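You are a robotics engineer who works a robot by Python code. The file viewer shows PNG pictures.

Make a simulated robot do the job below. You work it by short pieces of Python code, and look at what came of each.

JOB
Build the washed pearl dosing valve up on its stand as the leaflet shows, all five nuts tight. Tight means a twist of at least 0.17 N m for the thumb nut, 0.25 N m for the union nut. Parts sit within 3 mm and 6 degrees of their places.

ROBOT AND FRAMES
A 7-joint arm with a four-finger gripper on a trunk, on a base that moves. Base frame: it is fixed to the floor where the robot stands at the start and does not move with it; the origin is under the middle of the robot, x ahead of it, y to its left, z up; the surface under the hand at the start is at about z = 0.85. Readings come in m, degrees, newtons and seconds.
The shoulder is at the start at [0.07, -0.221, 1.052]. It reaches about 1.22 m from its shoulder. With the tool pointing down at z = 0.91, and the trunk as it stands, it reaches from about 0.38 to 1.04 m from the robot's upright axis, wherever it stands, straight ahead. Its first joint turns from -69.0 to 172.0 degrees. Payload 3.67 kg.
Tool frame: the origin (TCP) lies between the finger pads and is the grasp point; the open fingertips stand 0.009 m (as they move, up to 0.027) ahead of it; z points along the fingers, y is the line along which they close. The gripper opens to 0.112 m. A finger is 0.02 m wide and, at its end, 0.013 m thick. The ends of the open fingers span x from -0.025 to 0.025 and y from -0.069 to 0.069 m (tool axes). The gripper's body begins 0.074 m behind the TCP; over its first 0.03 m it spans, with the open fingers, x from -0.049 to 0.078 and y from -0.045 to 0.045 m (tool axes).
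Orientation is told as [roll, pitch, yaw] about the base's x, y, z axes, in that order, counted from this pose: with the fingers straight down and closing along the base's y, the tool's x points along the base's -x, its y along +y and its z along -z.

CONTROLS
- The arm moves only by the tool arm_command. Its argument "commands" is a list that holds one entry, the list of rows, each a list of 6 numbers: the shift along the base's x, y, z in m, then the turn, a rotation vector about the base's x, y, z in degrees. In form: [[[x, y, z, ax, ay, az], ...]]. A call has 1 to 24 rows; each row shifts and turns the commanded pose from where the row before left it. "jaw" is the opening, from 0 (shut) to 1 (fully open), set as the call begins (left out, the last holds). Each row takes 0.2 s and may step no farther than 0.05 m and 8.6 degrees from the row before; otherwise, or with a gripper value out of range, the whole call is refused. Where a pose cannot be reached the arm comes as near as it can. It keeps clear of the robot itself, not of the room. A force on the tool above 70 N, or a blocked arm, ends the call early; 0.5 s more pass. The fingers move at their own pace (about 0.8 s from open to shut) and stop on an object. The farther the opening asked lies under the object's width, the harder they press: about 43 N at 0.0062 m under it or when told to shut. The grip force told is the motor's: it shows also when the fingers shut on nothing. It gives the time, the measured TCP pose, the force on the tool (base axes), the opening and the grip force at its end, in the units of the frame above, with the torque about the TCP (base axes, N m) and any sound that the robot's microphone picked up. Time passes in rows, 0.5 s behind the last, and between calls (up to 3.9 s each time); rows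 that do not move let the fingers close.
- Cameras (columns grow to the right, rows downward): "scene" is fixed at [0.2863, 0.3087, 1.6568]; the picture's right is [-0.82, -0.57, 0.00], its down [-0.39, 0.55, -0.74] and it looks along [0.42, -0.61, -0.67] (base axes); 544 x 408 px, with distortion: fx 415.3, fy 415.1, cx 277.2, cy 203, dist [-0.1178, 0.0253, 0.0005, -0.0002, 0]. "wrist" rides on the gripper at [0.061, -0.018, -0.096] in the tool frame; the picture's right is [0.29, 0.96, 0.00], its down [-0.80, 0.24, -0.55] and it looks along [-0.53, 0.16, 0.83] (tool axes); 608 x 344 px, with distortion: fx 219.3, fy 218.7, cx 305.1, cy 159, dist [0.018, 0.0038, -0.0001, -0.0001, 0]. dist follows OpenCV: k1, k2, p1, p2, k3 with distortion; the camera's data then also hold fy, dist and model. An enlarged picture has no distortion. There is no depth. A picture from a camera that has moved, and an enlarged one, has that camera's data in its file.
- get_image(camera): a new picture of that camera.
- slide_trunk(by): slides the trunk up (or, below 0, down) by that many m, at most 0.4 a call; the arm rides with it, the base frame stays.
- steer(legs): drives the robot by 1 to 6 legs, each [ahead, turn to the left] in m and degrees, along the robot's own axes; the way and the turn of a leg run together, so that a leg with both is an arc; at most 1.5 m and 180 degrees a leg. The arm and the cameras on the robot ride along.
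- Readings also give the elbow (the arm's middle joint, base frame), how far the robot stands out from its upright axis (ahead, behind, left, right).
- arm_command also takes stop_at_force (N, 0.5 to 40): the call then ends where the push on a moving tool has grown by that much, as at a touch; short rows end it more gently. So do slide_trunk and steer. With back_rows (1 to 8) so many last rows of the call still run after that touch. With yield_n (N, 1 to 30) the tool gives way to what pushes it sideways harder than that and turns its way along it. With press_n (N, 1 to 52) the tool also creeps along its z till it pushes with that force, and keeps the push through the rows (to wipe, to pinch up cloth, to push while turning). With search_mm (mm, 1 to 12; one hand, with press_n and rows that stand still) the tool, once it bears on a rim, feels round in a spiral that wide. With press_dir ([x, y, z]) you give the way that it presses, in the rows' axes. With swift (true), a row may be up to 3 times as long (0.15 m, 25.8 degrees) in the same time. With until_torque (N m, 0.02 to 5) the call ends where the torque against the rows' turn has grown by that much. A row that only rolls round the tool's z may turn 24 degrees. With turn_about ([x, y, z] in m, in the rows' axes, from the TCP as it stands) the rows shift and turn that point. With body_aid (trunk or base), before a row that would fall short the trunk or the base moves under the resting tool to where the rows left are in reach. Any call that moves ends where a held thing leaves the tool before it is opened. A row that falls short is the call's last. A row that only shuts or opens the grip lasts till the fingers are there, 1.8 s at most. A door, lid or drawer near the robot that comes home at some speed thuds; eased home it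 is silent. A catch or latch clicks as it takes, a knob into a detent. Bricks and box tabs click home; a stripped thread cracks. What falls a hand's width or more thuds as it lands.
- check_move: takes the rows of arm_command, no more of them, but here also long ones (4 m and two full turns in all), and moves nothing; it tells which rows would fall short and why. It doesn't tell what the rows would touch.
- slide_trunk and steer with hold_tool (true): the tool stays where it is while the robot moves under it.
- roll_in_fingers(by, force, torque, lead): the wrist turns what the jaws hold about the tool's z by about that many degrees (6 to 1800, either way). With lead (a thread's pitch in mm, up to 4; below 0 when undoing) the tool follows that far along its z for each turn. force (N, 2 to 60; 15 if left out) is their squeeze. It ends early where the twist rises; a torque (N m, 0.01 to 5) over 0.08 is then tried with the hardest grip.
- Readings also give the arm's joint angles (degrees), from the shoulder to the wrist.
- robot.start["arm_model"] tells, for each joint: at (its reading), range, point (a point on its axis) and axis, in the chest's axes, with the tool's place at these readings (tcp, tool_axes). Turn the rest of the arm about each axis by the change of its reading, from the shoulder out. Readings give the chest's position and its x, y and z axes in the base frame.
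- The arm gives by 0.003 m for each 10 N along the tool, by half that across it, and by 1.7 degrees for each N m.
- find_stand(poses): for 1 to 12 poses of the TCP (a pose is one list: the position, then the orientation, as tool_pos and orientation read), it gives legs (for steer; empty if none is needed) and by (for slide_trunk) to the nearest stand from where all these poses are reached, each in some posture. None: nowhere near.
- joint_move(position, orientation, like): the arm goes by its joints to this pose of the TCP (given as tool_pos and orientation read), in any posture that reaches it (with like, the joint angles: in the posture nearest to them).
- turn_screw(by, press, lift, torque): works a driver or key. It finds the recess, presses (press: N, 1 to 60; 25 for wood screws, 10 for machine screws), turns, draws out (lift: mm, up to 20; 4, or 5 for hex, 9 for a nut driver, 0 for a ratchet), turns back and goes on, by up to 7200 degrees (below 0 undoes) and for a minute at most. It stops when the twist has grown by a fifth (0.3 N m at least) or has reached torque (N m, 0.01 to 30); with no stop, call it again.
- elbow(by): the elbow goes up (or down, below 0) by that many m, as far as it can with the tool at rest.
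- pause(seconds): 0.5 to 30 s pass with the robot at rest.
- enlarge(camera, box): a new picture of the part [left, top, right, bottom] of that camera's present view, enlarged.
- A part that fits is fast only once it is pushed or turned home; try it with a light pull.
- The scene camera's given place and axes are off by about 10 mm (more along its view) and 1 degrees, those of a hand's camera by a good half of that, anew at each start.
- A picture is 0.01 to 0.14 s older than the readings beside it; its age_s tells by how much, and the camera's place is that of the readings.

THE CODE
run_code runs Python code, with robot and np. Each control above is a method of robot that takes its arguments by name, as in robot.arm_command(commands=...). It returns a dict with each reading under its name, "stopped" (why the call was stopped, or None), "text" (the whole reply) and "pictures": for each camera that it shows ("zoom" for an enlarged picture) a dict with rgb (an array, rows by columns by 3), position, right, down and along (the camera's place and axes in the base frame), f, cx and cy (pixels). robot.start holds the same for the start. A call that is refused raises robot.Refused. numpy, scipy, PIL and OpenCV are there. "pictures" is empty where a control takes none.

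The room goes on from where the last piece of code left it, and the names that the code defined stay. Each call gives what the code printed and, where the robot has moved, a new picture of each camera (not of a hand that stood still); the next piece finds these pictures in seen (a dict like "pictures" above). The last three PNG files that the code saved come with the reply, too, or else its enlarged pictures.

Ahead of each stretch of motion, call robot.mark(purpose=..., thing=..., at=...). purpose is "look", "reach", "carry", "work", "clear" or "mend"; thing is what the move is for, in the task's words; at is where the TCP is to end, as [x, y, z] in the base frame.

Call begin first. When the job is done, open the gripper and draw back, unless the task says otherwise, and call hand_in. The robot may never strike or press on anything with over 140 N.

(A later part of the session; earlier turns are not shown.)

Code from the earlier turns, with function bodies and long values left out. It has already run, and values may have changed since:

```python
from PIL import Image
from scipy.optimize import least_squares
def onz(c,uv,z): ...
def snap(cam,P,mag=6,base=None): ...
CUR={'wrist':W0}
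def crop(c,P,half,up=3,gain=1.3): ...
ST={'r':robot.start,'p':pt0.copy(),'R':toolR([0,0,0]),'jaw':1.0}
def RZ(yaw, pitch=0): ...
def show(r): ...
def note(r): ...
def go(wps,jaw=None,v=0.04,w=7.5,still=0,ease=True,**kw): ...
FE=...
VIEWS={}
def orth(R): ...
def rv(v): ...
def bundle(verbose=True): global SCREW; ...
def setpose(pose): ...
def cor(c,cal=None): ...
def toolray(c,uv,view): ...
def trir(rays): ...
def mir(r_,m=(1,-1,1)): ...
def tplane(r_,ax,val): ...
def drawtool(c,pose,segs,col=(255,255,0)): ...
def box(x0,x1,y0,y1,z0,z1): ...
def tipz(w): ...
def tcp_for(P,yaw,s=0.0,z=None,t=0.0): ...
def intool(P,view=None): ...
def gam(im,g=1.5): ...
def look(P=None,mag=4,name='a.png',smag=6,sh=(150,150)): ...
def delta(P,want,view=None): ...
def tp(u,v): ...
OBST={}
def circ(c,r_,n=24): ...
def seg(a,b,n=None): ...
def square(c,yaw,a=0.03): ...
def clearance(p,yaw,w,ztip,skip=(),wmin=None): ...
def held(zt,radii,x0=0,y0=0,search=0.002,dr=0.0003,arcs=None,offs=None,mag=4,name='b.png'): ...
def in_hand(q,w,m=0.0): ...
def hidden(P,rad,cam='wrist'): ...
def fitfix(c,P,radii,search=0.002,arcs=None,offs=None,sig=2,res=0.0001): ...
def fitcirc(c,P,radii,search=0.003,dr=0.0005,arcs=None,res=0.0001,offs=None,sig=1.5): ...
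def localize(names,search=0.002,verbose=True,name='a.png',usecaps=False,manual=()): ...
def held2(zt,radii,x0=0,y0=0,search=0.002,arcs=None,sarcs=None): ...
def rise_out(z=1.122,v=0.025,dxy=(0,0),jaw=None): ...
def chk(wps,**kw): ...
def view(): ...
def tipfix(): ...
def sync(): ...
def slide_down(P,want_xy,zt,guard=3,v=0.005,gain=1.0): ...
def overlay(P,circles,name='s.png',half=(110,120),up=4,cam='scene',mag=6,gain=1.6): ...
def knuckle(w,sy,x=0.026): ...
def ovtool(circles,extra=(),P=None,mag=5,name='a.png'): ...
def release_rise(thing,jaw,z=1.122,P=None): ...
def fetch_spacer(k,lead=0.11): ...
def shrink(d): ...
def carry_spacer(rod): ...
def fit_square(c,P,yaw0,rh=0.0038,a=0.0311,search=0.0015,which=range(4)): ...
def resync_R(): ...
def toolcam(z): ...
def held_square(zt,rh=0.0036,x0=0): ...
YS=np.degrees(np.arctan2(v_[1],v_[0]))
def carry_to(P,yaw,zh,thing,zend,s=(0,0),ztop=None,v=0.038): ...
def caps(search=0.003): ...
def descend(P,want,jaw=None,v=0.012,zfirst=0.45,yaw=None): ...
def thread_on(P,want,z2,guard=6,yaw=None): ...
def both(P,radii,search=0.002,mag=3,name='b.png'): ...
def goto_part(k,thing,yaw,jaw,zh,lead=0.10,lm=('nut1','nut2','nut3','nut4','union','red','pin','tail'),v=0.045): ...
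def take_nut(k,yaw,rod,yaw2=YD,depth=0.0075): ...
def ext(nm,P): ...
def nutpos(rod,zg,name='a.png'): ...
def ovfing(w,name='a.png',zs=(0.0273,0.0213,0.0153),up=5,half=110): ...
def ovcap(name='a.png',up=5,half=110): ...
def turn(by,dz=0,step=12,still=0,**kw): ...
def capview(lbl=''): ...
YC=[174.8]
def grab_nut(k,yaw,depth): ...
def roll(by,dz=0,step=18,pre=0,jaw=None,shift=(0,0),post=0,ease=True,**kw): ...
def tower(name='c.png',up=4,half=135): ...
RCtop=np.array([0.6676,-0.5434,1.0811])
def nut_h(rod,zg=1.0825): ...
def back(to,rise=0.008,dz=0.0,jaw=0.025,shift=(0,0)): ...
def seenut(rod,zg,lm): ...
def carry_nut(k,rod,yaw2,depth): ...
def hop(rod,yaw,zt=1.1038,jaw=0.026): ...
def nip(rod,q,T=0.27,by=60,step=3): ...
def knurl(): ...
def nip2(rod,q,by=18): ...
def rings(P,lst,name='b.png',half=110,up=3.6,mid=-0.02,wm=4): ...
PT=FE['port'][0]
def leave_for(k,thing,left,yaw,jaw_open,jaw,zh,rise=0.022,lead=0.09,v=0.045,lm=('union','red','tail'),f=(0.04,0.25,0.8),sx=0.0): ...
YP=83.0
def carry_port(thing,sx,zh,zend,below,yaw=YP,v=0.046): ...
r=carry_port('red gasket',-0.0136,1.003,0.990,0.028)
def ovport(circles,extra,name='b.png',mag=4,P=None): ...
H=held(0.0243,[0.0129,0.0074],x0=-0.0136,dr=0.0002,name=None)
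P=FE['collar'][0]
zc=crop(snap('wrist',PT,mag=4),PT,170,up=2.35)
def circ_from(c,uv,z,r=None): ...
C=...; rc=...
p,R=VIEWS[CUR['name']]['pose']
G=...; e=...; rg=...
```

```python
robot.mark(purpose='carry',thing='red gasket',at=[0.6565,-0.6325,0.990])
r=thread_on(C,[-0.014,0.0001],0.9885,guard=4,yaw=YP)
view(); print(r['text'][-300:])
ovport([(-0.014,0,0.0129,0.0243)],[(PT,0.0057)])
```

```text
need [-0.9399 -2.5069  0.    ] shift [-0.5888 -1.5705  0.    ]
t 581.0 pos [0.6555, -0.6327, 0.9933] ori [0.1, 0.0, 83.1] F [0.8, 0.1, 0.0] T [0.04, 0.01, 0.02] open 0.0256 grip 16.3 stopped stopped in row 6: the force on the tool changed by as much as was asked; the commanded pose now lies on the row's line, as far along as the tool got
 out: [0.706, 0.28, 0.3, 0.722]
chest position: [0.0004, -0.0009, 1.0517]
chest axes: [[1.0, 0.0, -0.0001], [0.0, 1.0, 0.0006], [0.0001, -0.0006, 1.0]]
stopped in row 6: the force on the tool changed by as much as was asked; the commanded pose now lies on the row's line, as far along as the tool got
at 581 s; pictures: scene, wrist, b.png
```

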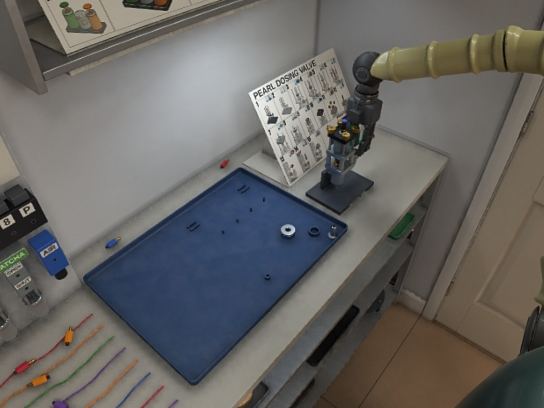

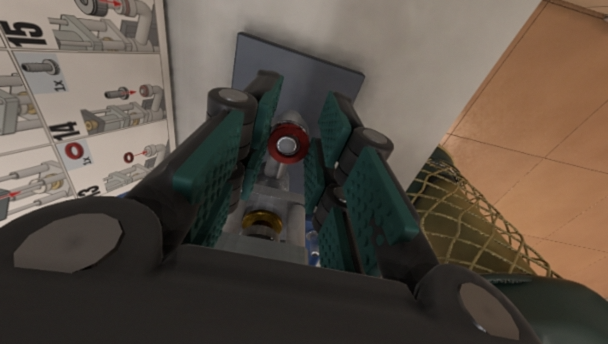

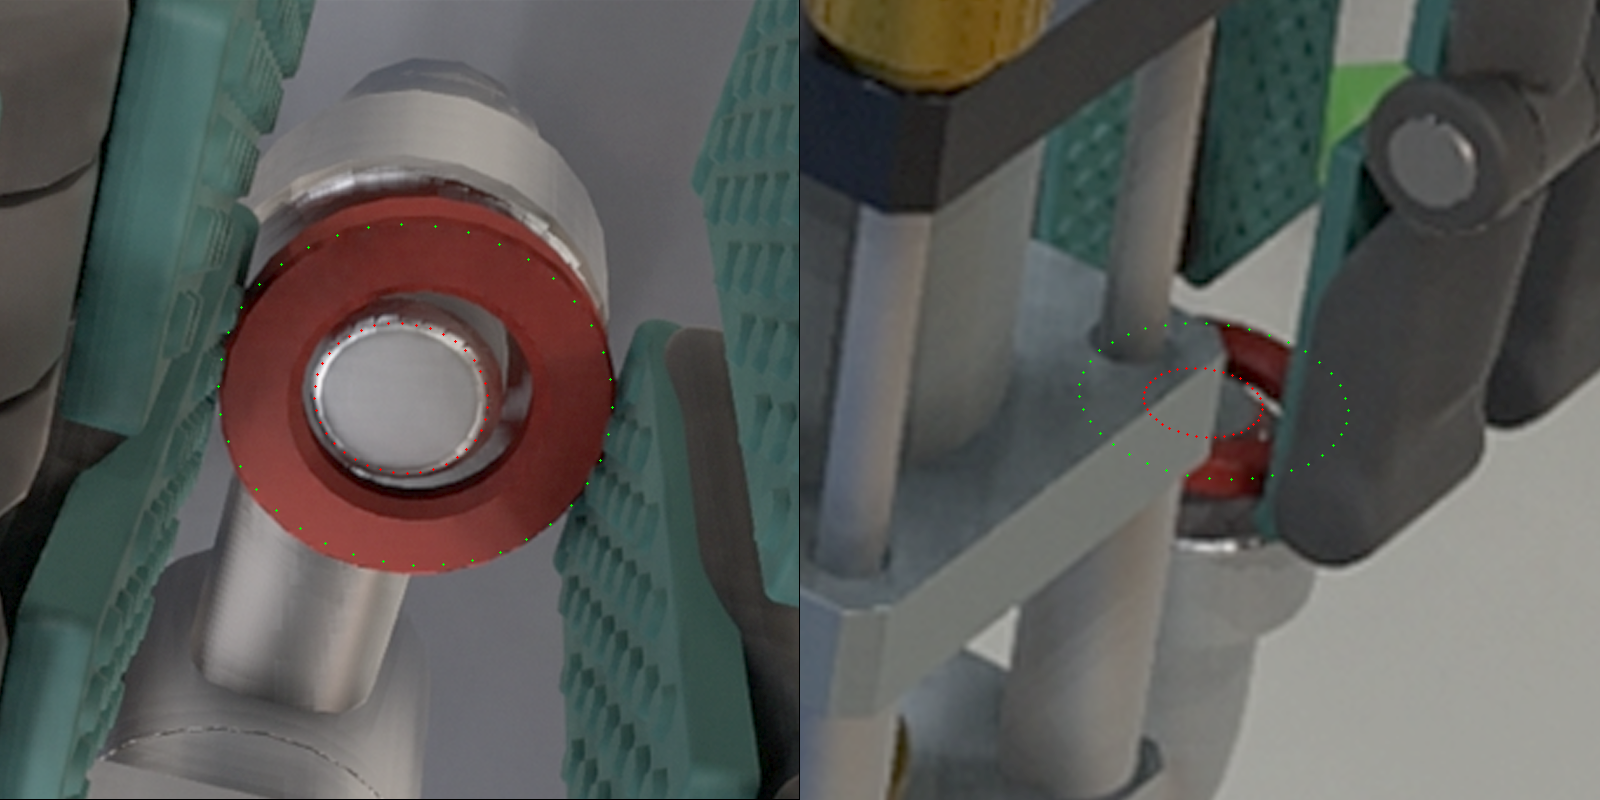

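```python
rows=[[0.0008,-0.0001,-0.0005,0,0,0]]+[[0,0,-0.001,0,0,0]]*5
r=robot.arm_command(commands=[rows],stop_at_force=4); note(r); show(r); ST['p']=np.array(r['tool_pos'])
view(); ovport([(-0.014,0,0.0129,0.0243)],[(PT,0.0057)])
```

```text
t 582.9 pos [0.6579, -0.6336, 0.99] ori [0.1, -0.1, 83.1] F [-0.7, 1.8, 2.3] T [0.04, 0.05, 0.01] open 0.0256 grip 16.6 stopped stopped in row 6: the force on the tool changed by as much as was asked; the commanded pose now lies on the row's line, as far along as the tool got
at 583 s; pictures: scene, wrist, b.png
```

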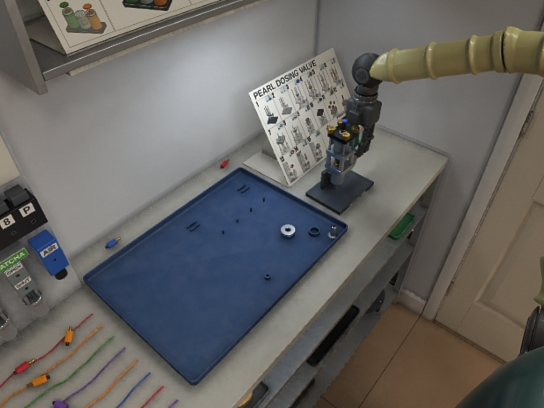

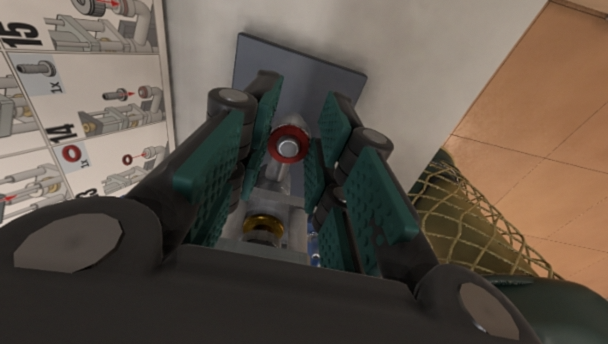

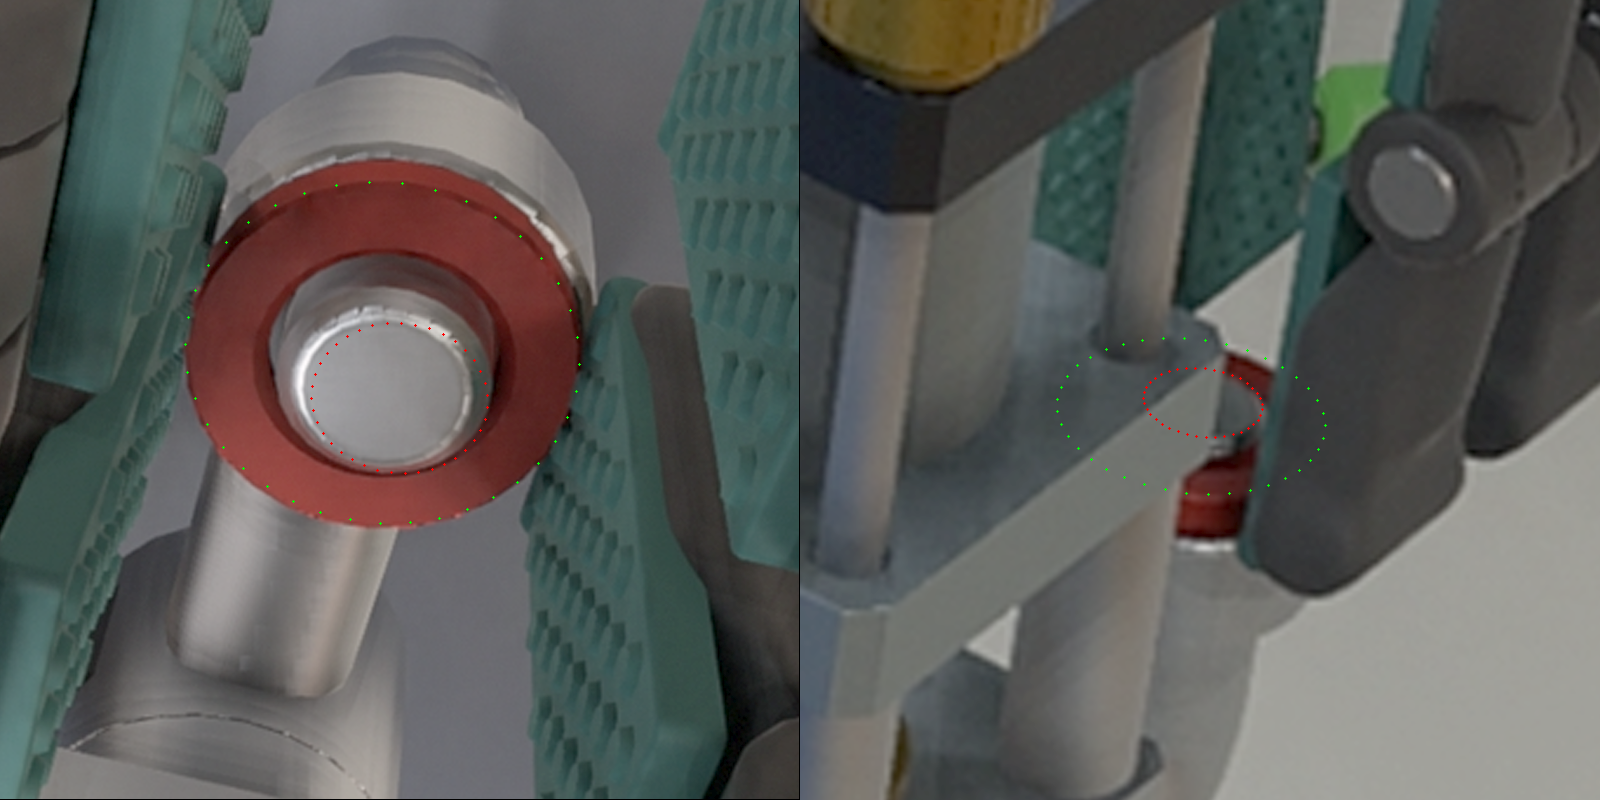

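```python
RS=rv(np.radians([0,0,YS]))
def S(x,y,z): return np.r_[RCtop[:2],0]+RS@np.array([x/1000,y/1000,0])+[0,0,z]
def from_port(k,thing,left,yaw,jaw_open,jaw,zh,sx=0.0,zup=1.015,zside=1.03,lm=('union','tail')):
    pb=FE[k][0]-RZ(yaw)@np.array([sx,0,0]); p0=np.array(ST['r']['tool_pos']); ST['p']=p0.copy(); y0=YC[0]
    u=np.r_[(pb-S(-112,20,0))[:2],0]; u/=np.linalg.norm(u)
    wps=[(np.r_[p0[:2],zup],None),(S(-50,-100,zside),None),(S(-100,-65,zside),None),(S(-112,20,zside-0.015),RZ(y0+0.4*(yaw-y0))),(np.r_[pb[:2],zh+0.045]-0.035*u,RZ(yaw)),(np.r_[pb[:2],zh+0.018]-0.004*u,None),([pb[0],pb[1],zh],None)]
    assert chk(wps,v=0.036)
    robot.mark(purpose='clear',thing=left,at=[float(p0[0]),float(p0[1]),zup])
    go([(p0,None)],jaw=jaw_open)
    robot.mark(purpose='reach',thing=thing,at=[float(pb[0]),float(pb[1]),float(pb[2]+0.015)])
    go(wps,v=0.036,jaw=jaw,still=1); YC[0]=yaw
    view(); localize([x for x in lm if x in OBST],search=0.003,usecaps=True)
    q=intool(FE[k][0]); print(k,q*1000); return q
ST['R']=RZ(YP); YC[0]=YP
q=from_port('tail','hose tail','red gasket',95,0.034,None,0.932)
rings(FE['tail'][0],[(0,0.0044),(0,0.006),(-0.033,0.013),(-0.0375,0.013)])
P=PT+[0,0,-0.004]; zz=snap('scene',P,mag=6); cc=crop(zz,P,70,up=6,gain=1.8); Image.fromarray(cc['rgb']).save('c.png')
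```

```text
12 every row is in reach
t 583.6 pos [0.6573, -0.6356, 0.9887] ori [0.2, -0.1, 83.1] F [-0.1, 0.0, -0.1] T [-0.01, -0.01, 0.0] open 0.0341 grip 0.0 stopped None
t 586.7 pos [0.5897, -0.3949, 0.9308] ori [0.3, 0.0, 94.9] F [-0.7, 0.1, 0.3] T [-0.01, 0.01, -0.01] open 0.0341 grip 0.0 stopped None
pose [ 0.5897 -0.3944  0.9316] [ 0.29 -0.01 94.91] true-cmd [-1.8 -1.7 -0.4] true-read [0.  0.5 0.8] res {'tail': 0.3, 'capL': 0.4, 'capR': 0.1}
tail [-1.5362 -2.1877 40.3414]
at 587 s; pictures: scene, wrist, a.png, b.png, c.png
```

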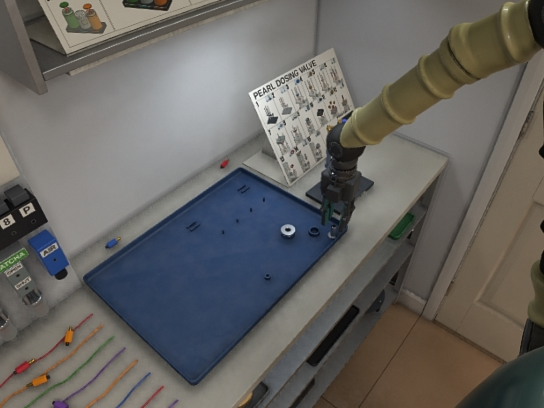

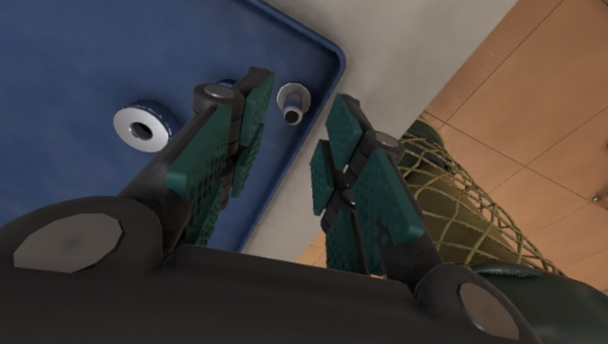

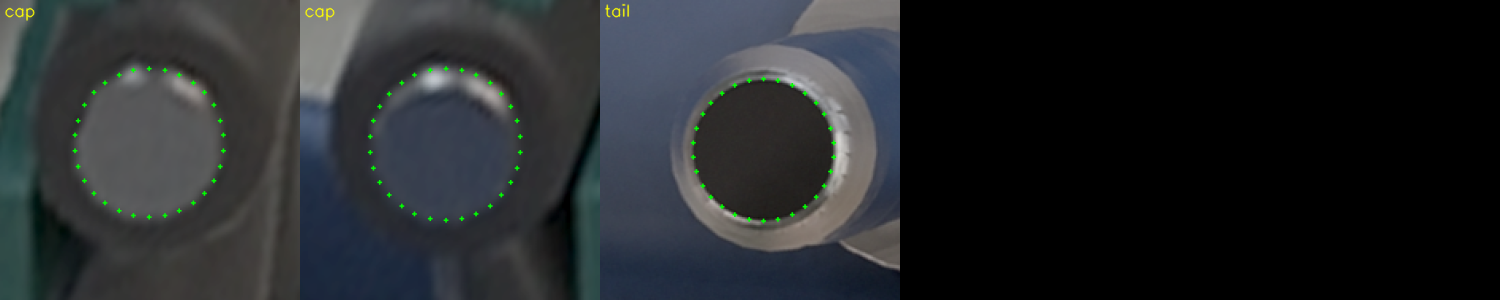

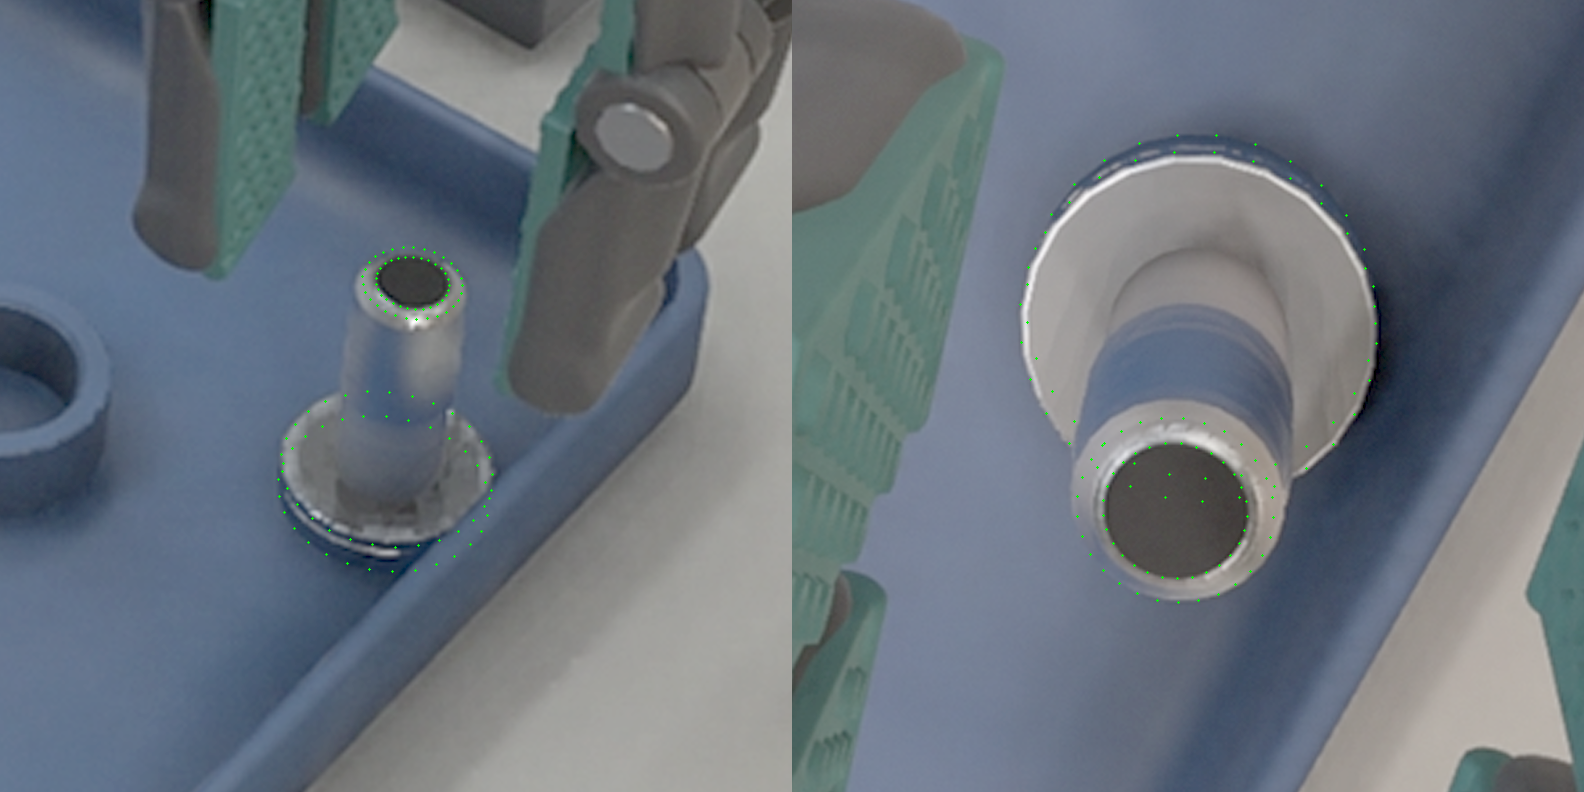

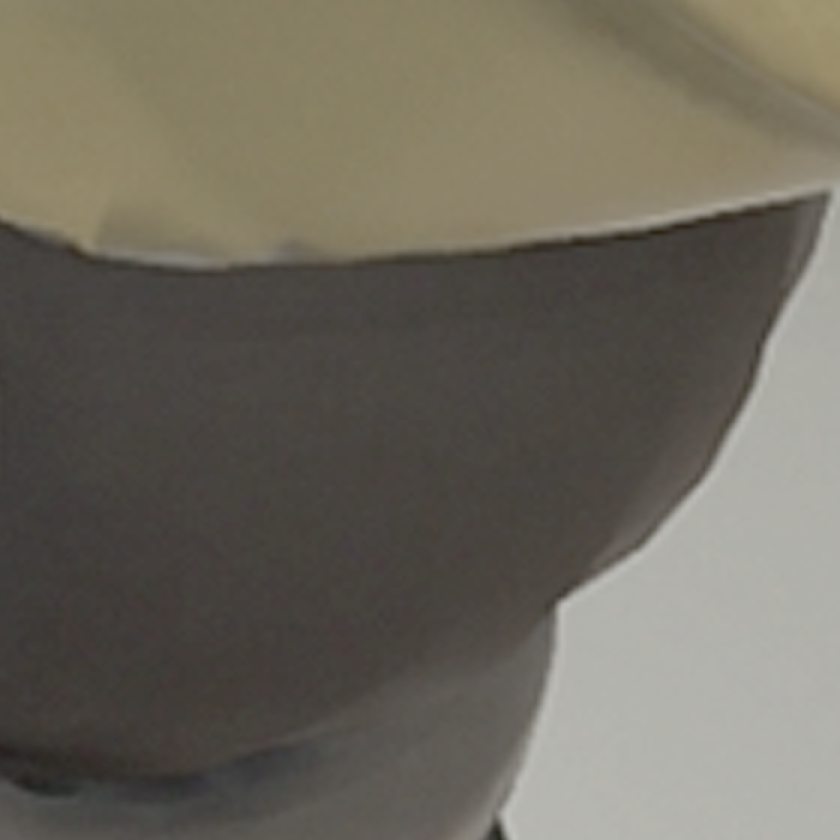

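```python
r=descend(FE['tail'][0],[0,0,0.0266-0.015],jaw=0.022,yaw=95)
r=go([(ST['p'],None)],jaw=0.0061,still=2)
view(); localize([],usecaps=True,name=None)
H=held(0.0116,[0.0044],dr=0.0002,name=None)
ovtool([(0,0,0.0044,0.0116),(0,0,0.0128,0.0116+0.033)],name='b.png',mag=4)
```

```text
shift [  1.9034   1.7106 -28.7517]
t 588.1 pos [0.5918, -0.3909, 0.9035] ori [-0.2, 0.1, 95.1] F [0.6, -0.9, -1.0] T [-0.01, -0.02, 0.04] open 0.0221 grip 0.0 stopped None
t 589.1 pos [0.5903, -0.3907, 0.9024] ori [-0.2, 0.0, 95.1] F [0.0, 0.4, -0.5] T [0.01, 0.0, -0.01] open 0.008 grip 7.3 stopped None
pose [ 0.5909 -0.3912  0.903 ] [-0.2  -0.   95.09] true-cmd [-0.7  1.6  0.1] true-read [ 0.6 -0.5  0.6] res {'capL': 0.5, 'capR': 0.4}
held at [ 0.3231 -0.0497 11.6   ] [4.4469]
at 589 s; pictures: scene, wrist, b.png
```

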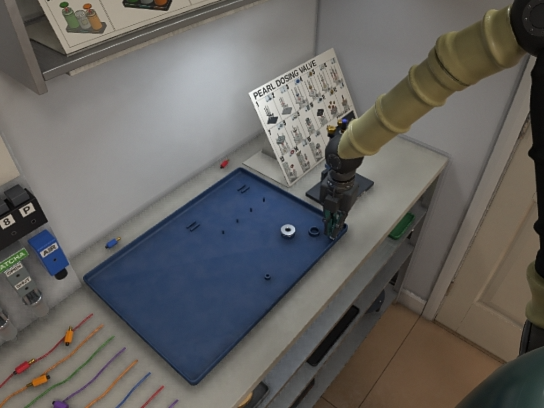

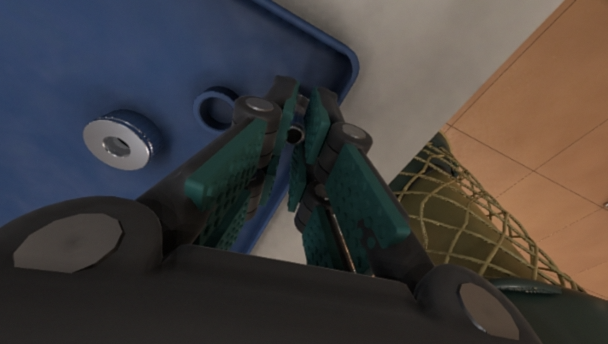

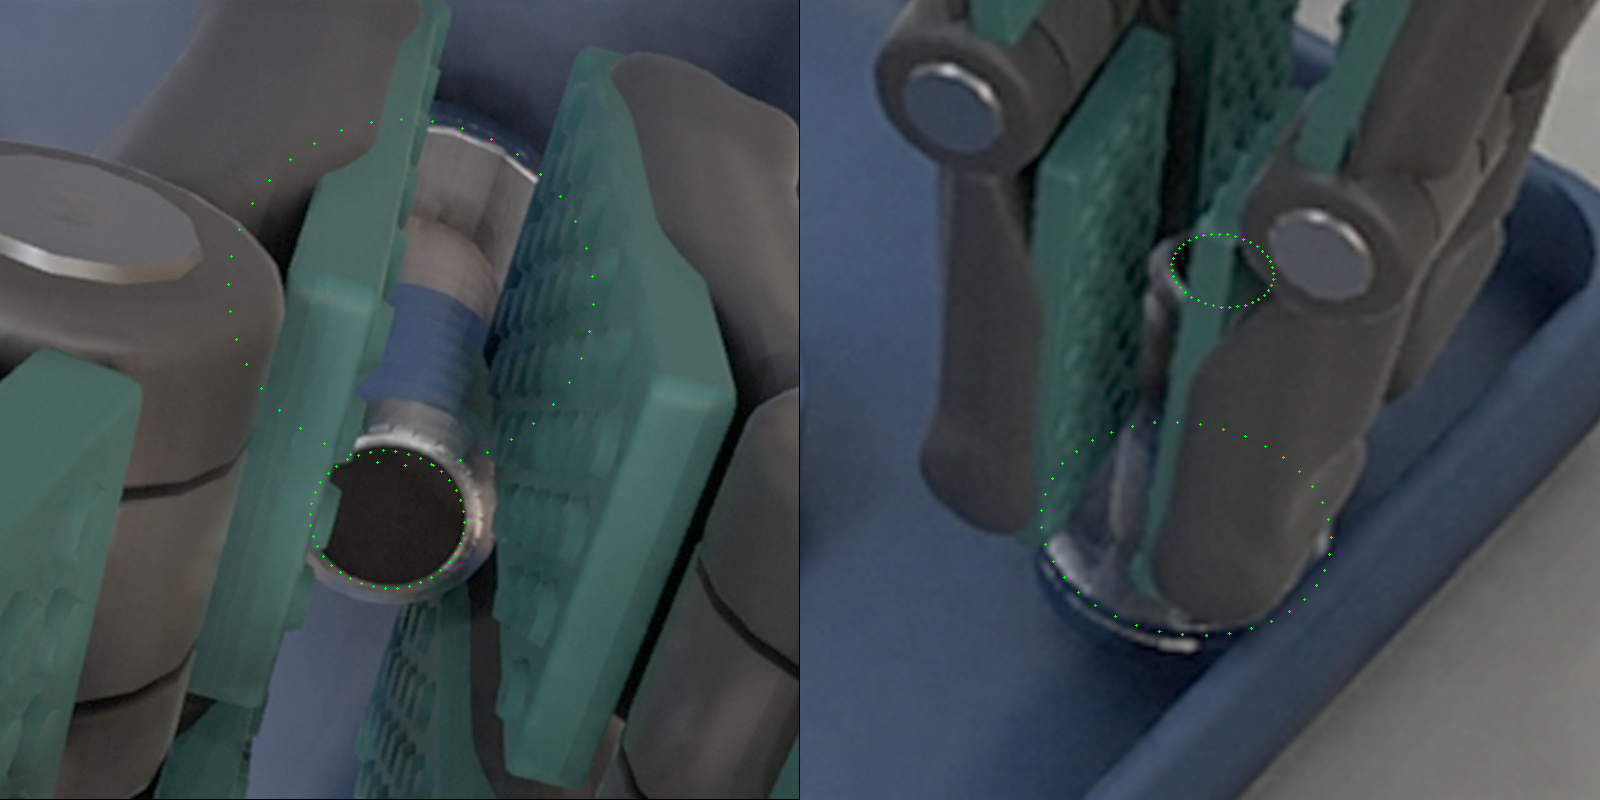

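```python
def to_port(thing,sx,zh,zend,zside,yaw=YP,jaw=None,v=0.036):
    N=np.r_[PT[:2],0]-RZ(yaw)@np.array([sx,0,0]); N[2]=0; Z=lambda z:np.array([0,0,z])
    robot.mark(purpose='carry',thing=thing,at=[float(N[0]),float(N[1]),zend])
    p0=ST['p'].copy(); y0=YC[0]; u=np.r_[(S(-112,20,0)-p0)[:2],0]; u/=np.linalg.norm(u)
    wps=[(p0+Z(0.04),None),(p0+0.03*u+Z(0.08),RZ(y0+0.2*(yaw-y0))),(S(-112,20,zside-0.015),RZ(y0+0.8*(yaw-y0))),(S(-100,-65,zside),RZ(yaw)),(S(-50,-100,zside),None),(N+RS@np.array([-0.008,-0.005,0])+Z(zside-0.004),None),(N+Z(zh+0.009),None),(N+Z(zh),None)]
    assert chk(wps,v=v); r=go(wps,v=v,still=1,jaw=jaw); YC[0]=yaw; return r
del OBST['tail']; sync()
PT=np.array([0.6583,-0.6189,0.9685])
r=to_port('hose tail',0.0,1.024,1.0145,1.05,jaw=0.003)
view(); H=held(0.0116,[0.0044],dr=0.0002,name=None)
ovport([(0,0,0.0044,0.0116),(0,0,0.0128,0.0116+0.033),(0,0,0.0128,0.0116+0.0375)],[(np.r_[PT[:2],0.9615],0.0137),(np.r_[PT[:2],0.965],0.0128),(PT,0.0057)],P=PT+[0,0,0.008])
```

```text
13 every row is in reach
t 592.4 pos [0.6599, -0.619, 1.0235] ori [0.0, -0.2, 83.1] F [0.5, 0.7, -0.8] T [0.04, -0.05, 0.03] open 0.0071 grip 32.5 stopped None
held at [ 0.1179  0.0324 11.6   ] [4.4397]
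at 592 s; pictures: scene, wrist, b.png
```

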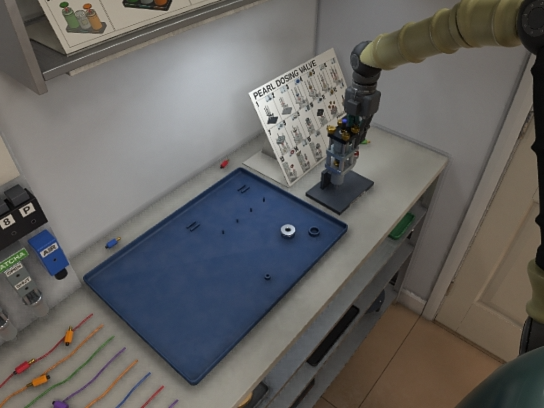

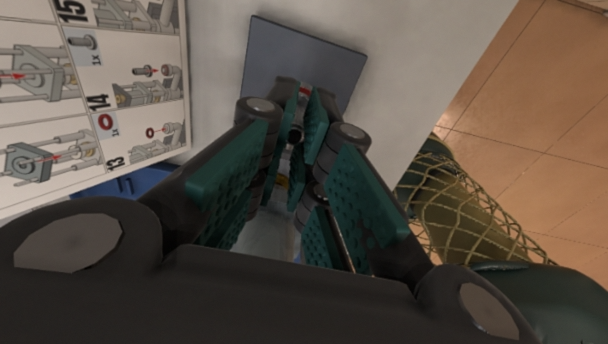

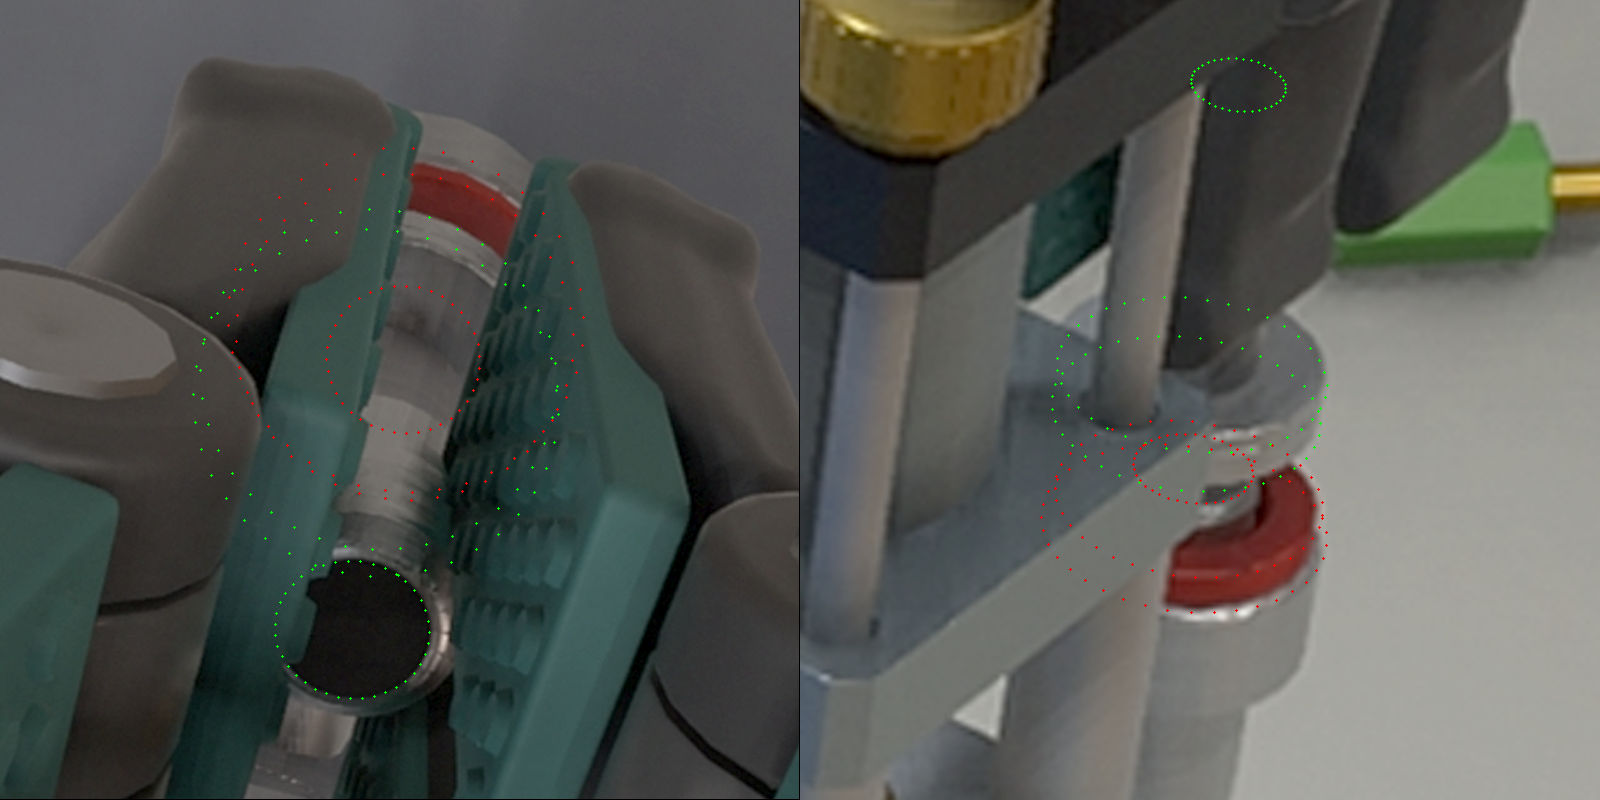

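```python
PT=np.array([0.6589,-0.6186,0.9685]); print(intool(PT)*1000)
robot.mark(purpose='carry',thing='hose tail',at=[0.6589,-0.6186,1.0145])
r=thread_on(PT,[0,0],1.0115,guard=6,yaw=YP); print(r['text'][-200:])
view(); H=held(0.0116,[0.0044],dr=0.0002,name=None)
ovport([(0,0,0.0044,0.0116),(0,0,0.0128,0.0116+0.033),(0,0,0.0128,0.0116+0.0375)],[(np.r_[PT[:2],0.9615],0.0137),(np.r_[PT[:2],0.965],0.0128)],P=PT+[0,0,0.008])
```

```text
[-0.085   1.0408 55.0006]
need [-1.   0.4  0. ] shift [-0.58   0.232  0.   ]
t 594.2 pos [0.6586, -0.6197, 1.0145] ori [-0.4, 0.2, 83.2] F [0.2, 1.6, 1.2] T [-0.01, 0.04, 0.0] open 0.0071 grip 32.7 stopped stopped in row 6: the force on the tool changed by as much as was asked; the commanded pose now lies on the row's line, as far along as the tool got
 0.0], [-0.0001, 1.0, 0.0004], [0.0, -0.0004, 1.0]]
stopped in row 6: the force on the tool changed by as much as was asked; the commanded pose now lies on the row's line, as far along as the tool got
held at [ 0.1059  0.0302 11.6   ] [4.4441]
at 594 s; pictures: scene, wrist, b.png
```

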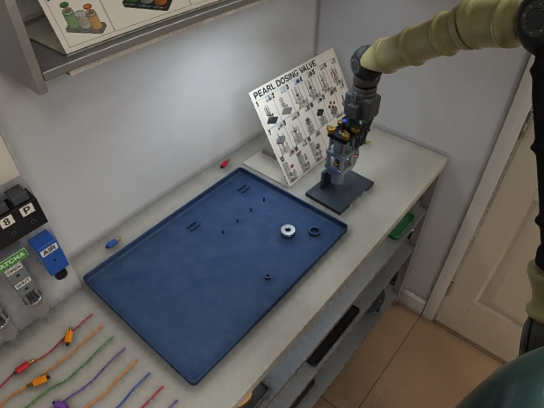

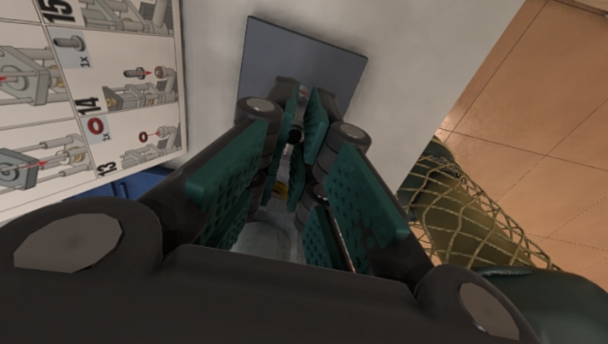

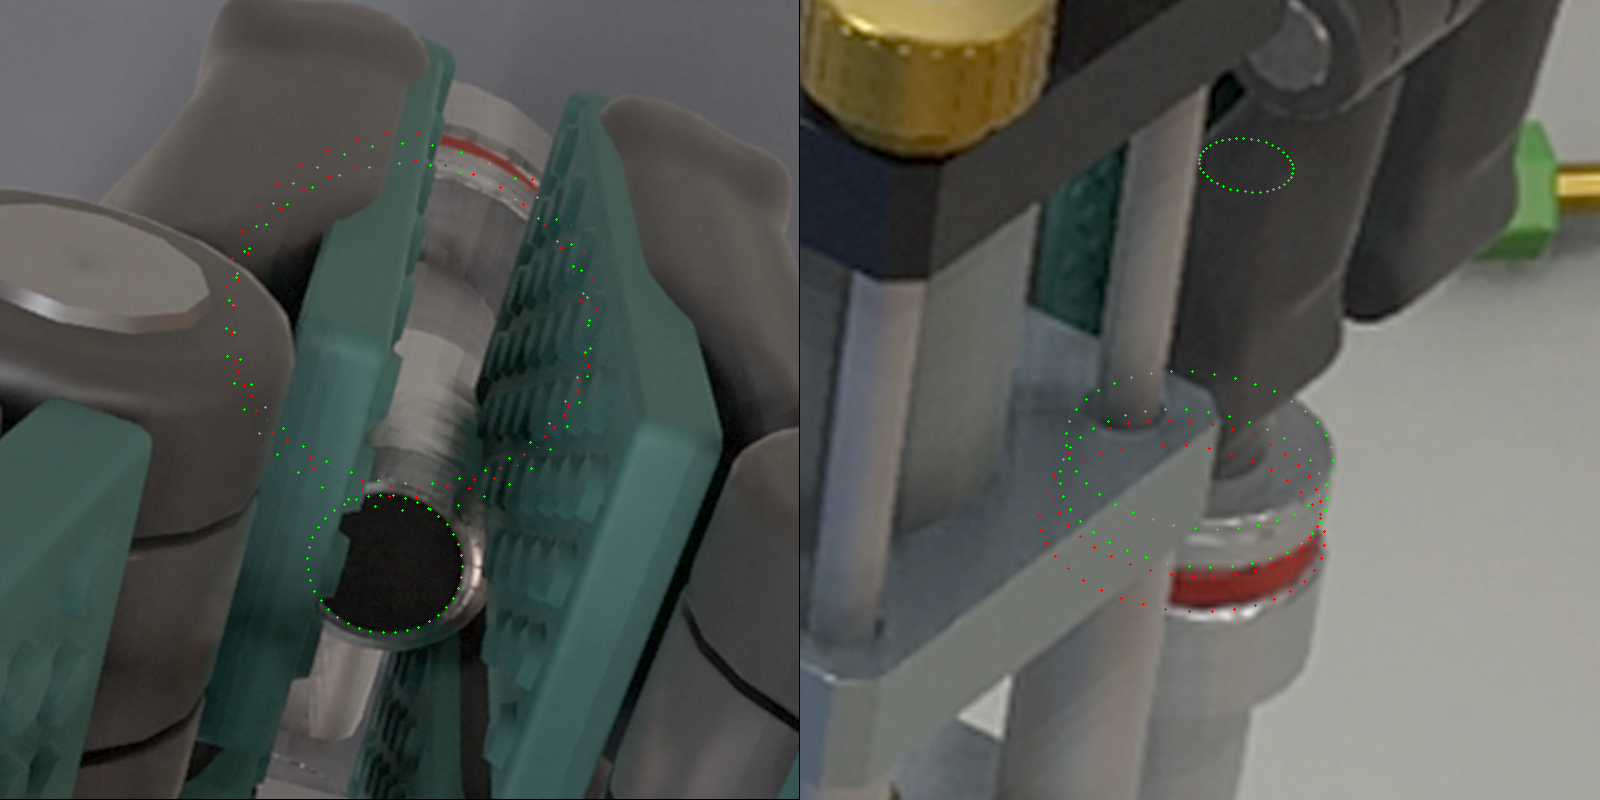

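```python
for yaw in(83,95,105): print(yaw,clearance(FE['union'][0]+RZ(yaw)@np.array([0.015,0,0]),yaw,0.046,0.861,skip=('union',)))
ST['R']=RZ(YP); YC[0]=YP
q=from_port('union','union nut','hose tail',YP,0.026,0.046,0.913,sx=-0.015,zup=1.042,zside=1.047)
rings(FE['union'][0],[(0,0.0188),(0,0.008),(-0.0185,0.0188)],mid=-0.008,wm=3)
```

```text
83 [(np.float64(0.3), 'socket'), (np.float64(69.6), 'rim'), (np.float64(94.7), 'pegsp2')]
95 [(np.float64(5.9), 'socket'), (np.float64(65.1), 'rim'), (np.float64(91.6), 'pegsp1')]
105 [(np.float64(11.7), 'socket'), (np.float64(60.8), 'rim'), (np.float64(86.2), 'pegsp2')]
15 every row is in reach
t 594.7 pos [0.658, -0.6199, 1.0143] ori [-0.4, 0.2, 83.1] F [-0.6, 0.0, 0.0] T [0.0, -0.01, 0.0] open 0.0259 grip 0.0 stopped None
t 598.1 pos [0.6913, -0.3452, 0.9116] ori [-0.2, 0.2, 82.9] F [0.9, 0.5, -0.7] T [0.0, 0.01, 0.0] open 0.0458 grip 0.1 stopped None
pose [ 0.6906 -0.3449  0.9118] [-0.2   0.19 82.92] true-cmd [ 0.5 -0.  -1.2] true-read [-0.7  0.3  0.2] res {'union': 0.3, 'capL': 0.6, 'capR': 0.3}
union [-15.1133   0.6417  39.6098]
at 598 s; pictures: scene, wrist, a.png, b.png
```

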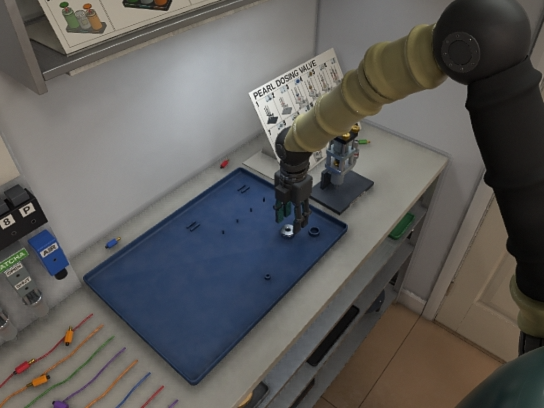

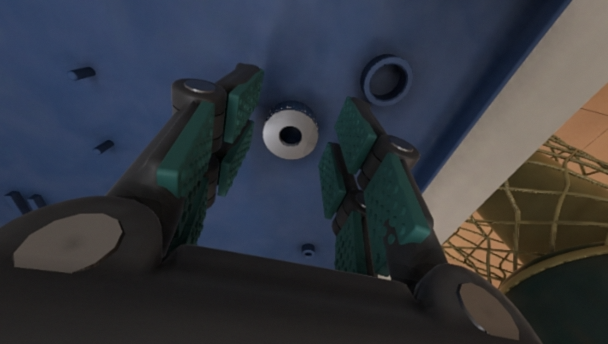

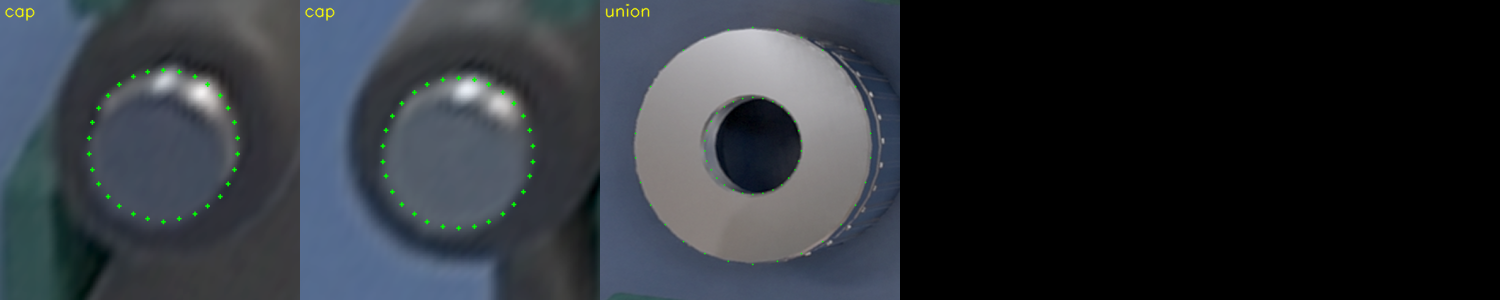

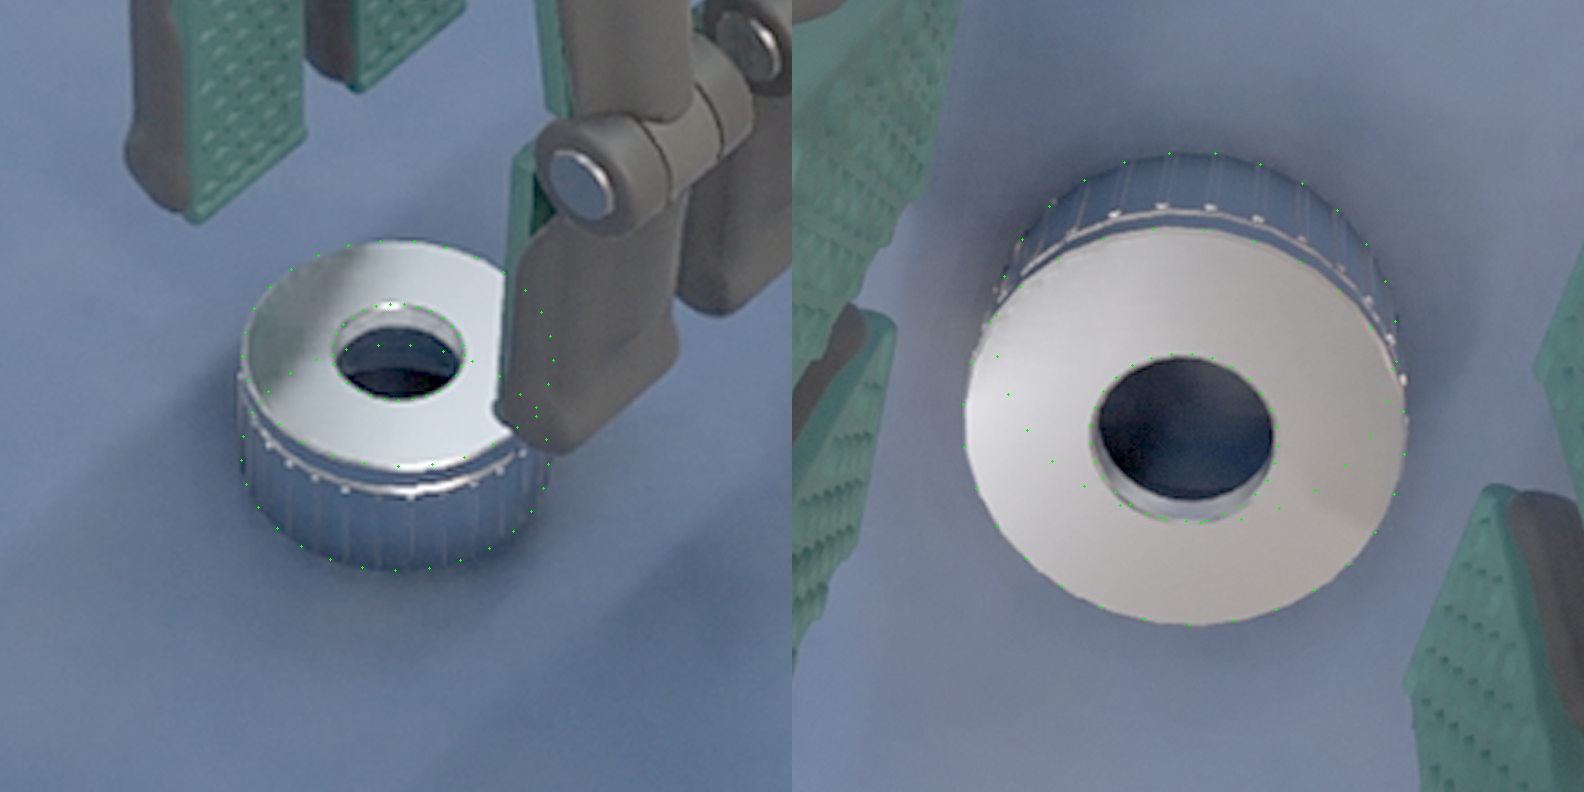

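```python
sync(); resync_R(); SXU=-0.018
N=FE['union'][0]-RZ(105)@np.array([SXU,0,0.0272-0.011]); p0=ST['p'].copy(); print((N-p0)*1000, clearance(N,105,0.046,0.861,skip=('union',)))
r=go([(np.r_[N[:2]-0.0005*np.sign(N[:2]-p0[:2]),p0[2]-0.008],RZ(105)),(np.r_[N[:2]-0.0005*np.sign(N[:2]-p0[:2]),N[2]],None)],v=0.012); YC[0]=105
r=go([(ST['p'],None)],jaw=0.0335,still=2)
view(); localize([],usecaps=True,name=None)
H=held(0.0162,[0.0188,0.008],x0=SXU,dr=0.0002,name=None,mag=3)
ovtool([(H[0],H[1],0.0188,0.0162),(H[0],H[1],0.008,0.0162)],name='b.png',mag=3,P=FE['union'][0])
```

```text
[  6.0094  -2.4568 -23.4615] [(np.float64(11.7), 'socket'), (np.float64(58.0), 'rim'), (np.float64(86.0), 'pegsp2')]
t 599.6 pos [0.695, -0.3464, 0.8895] ori [-0.1, 0.2, 105.2] F [0.5, -0.1, -0.8] T [-0.04, 0.01, 0.0] open 0.0458 grip 0.0 stopped None
t 600.5 pos [0.6953, -0.3471, 0.8886] ori [-0.1, 0.2, 105.2] F [0.2, 0.6, -0.5] T [0.0, 0.02, -0.02] open 0.0376 grip 25.4 stopped None
pose [ 0.6956 -0.3475  0.8891] [ -0.1   0.2 105.2] true-cmd [-0.5 -0.6  0.7] true-read [ 0.3 -0.4  0.5] res {'capL': 0.1, 'capR': 0.1}
held at [-16.0258  -0.1711  16.2   ] [18.6897  7.597 ]
at 601 s; pictures: scene, wrist, b.png
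```

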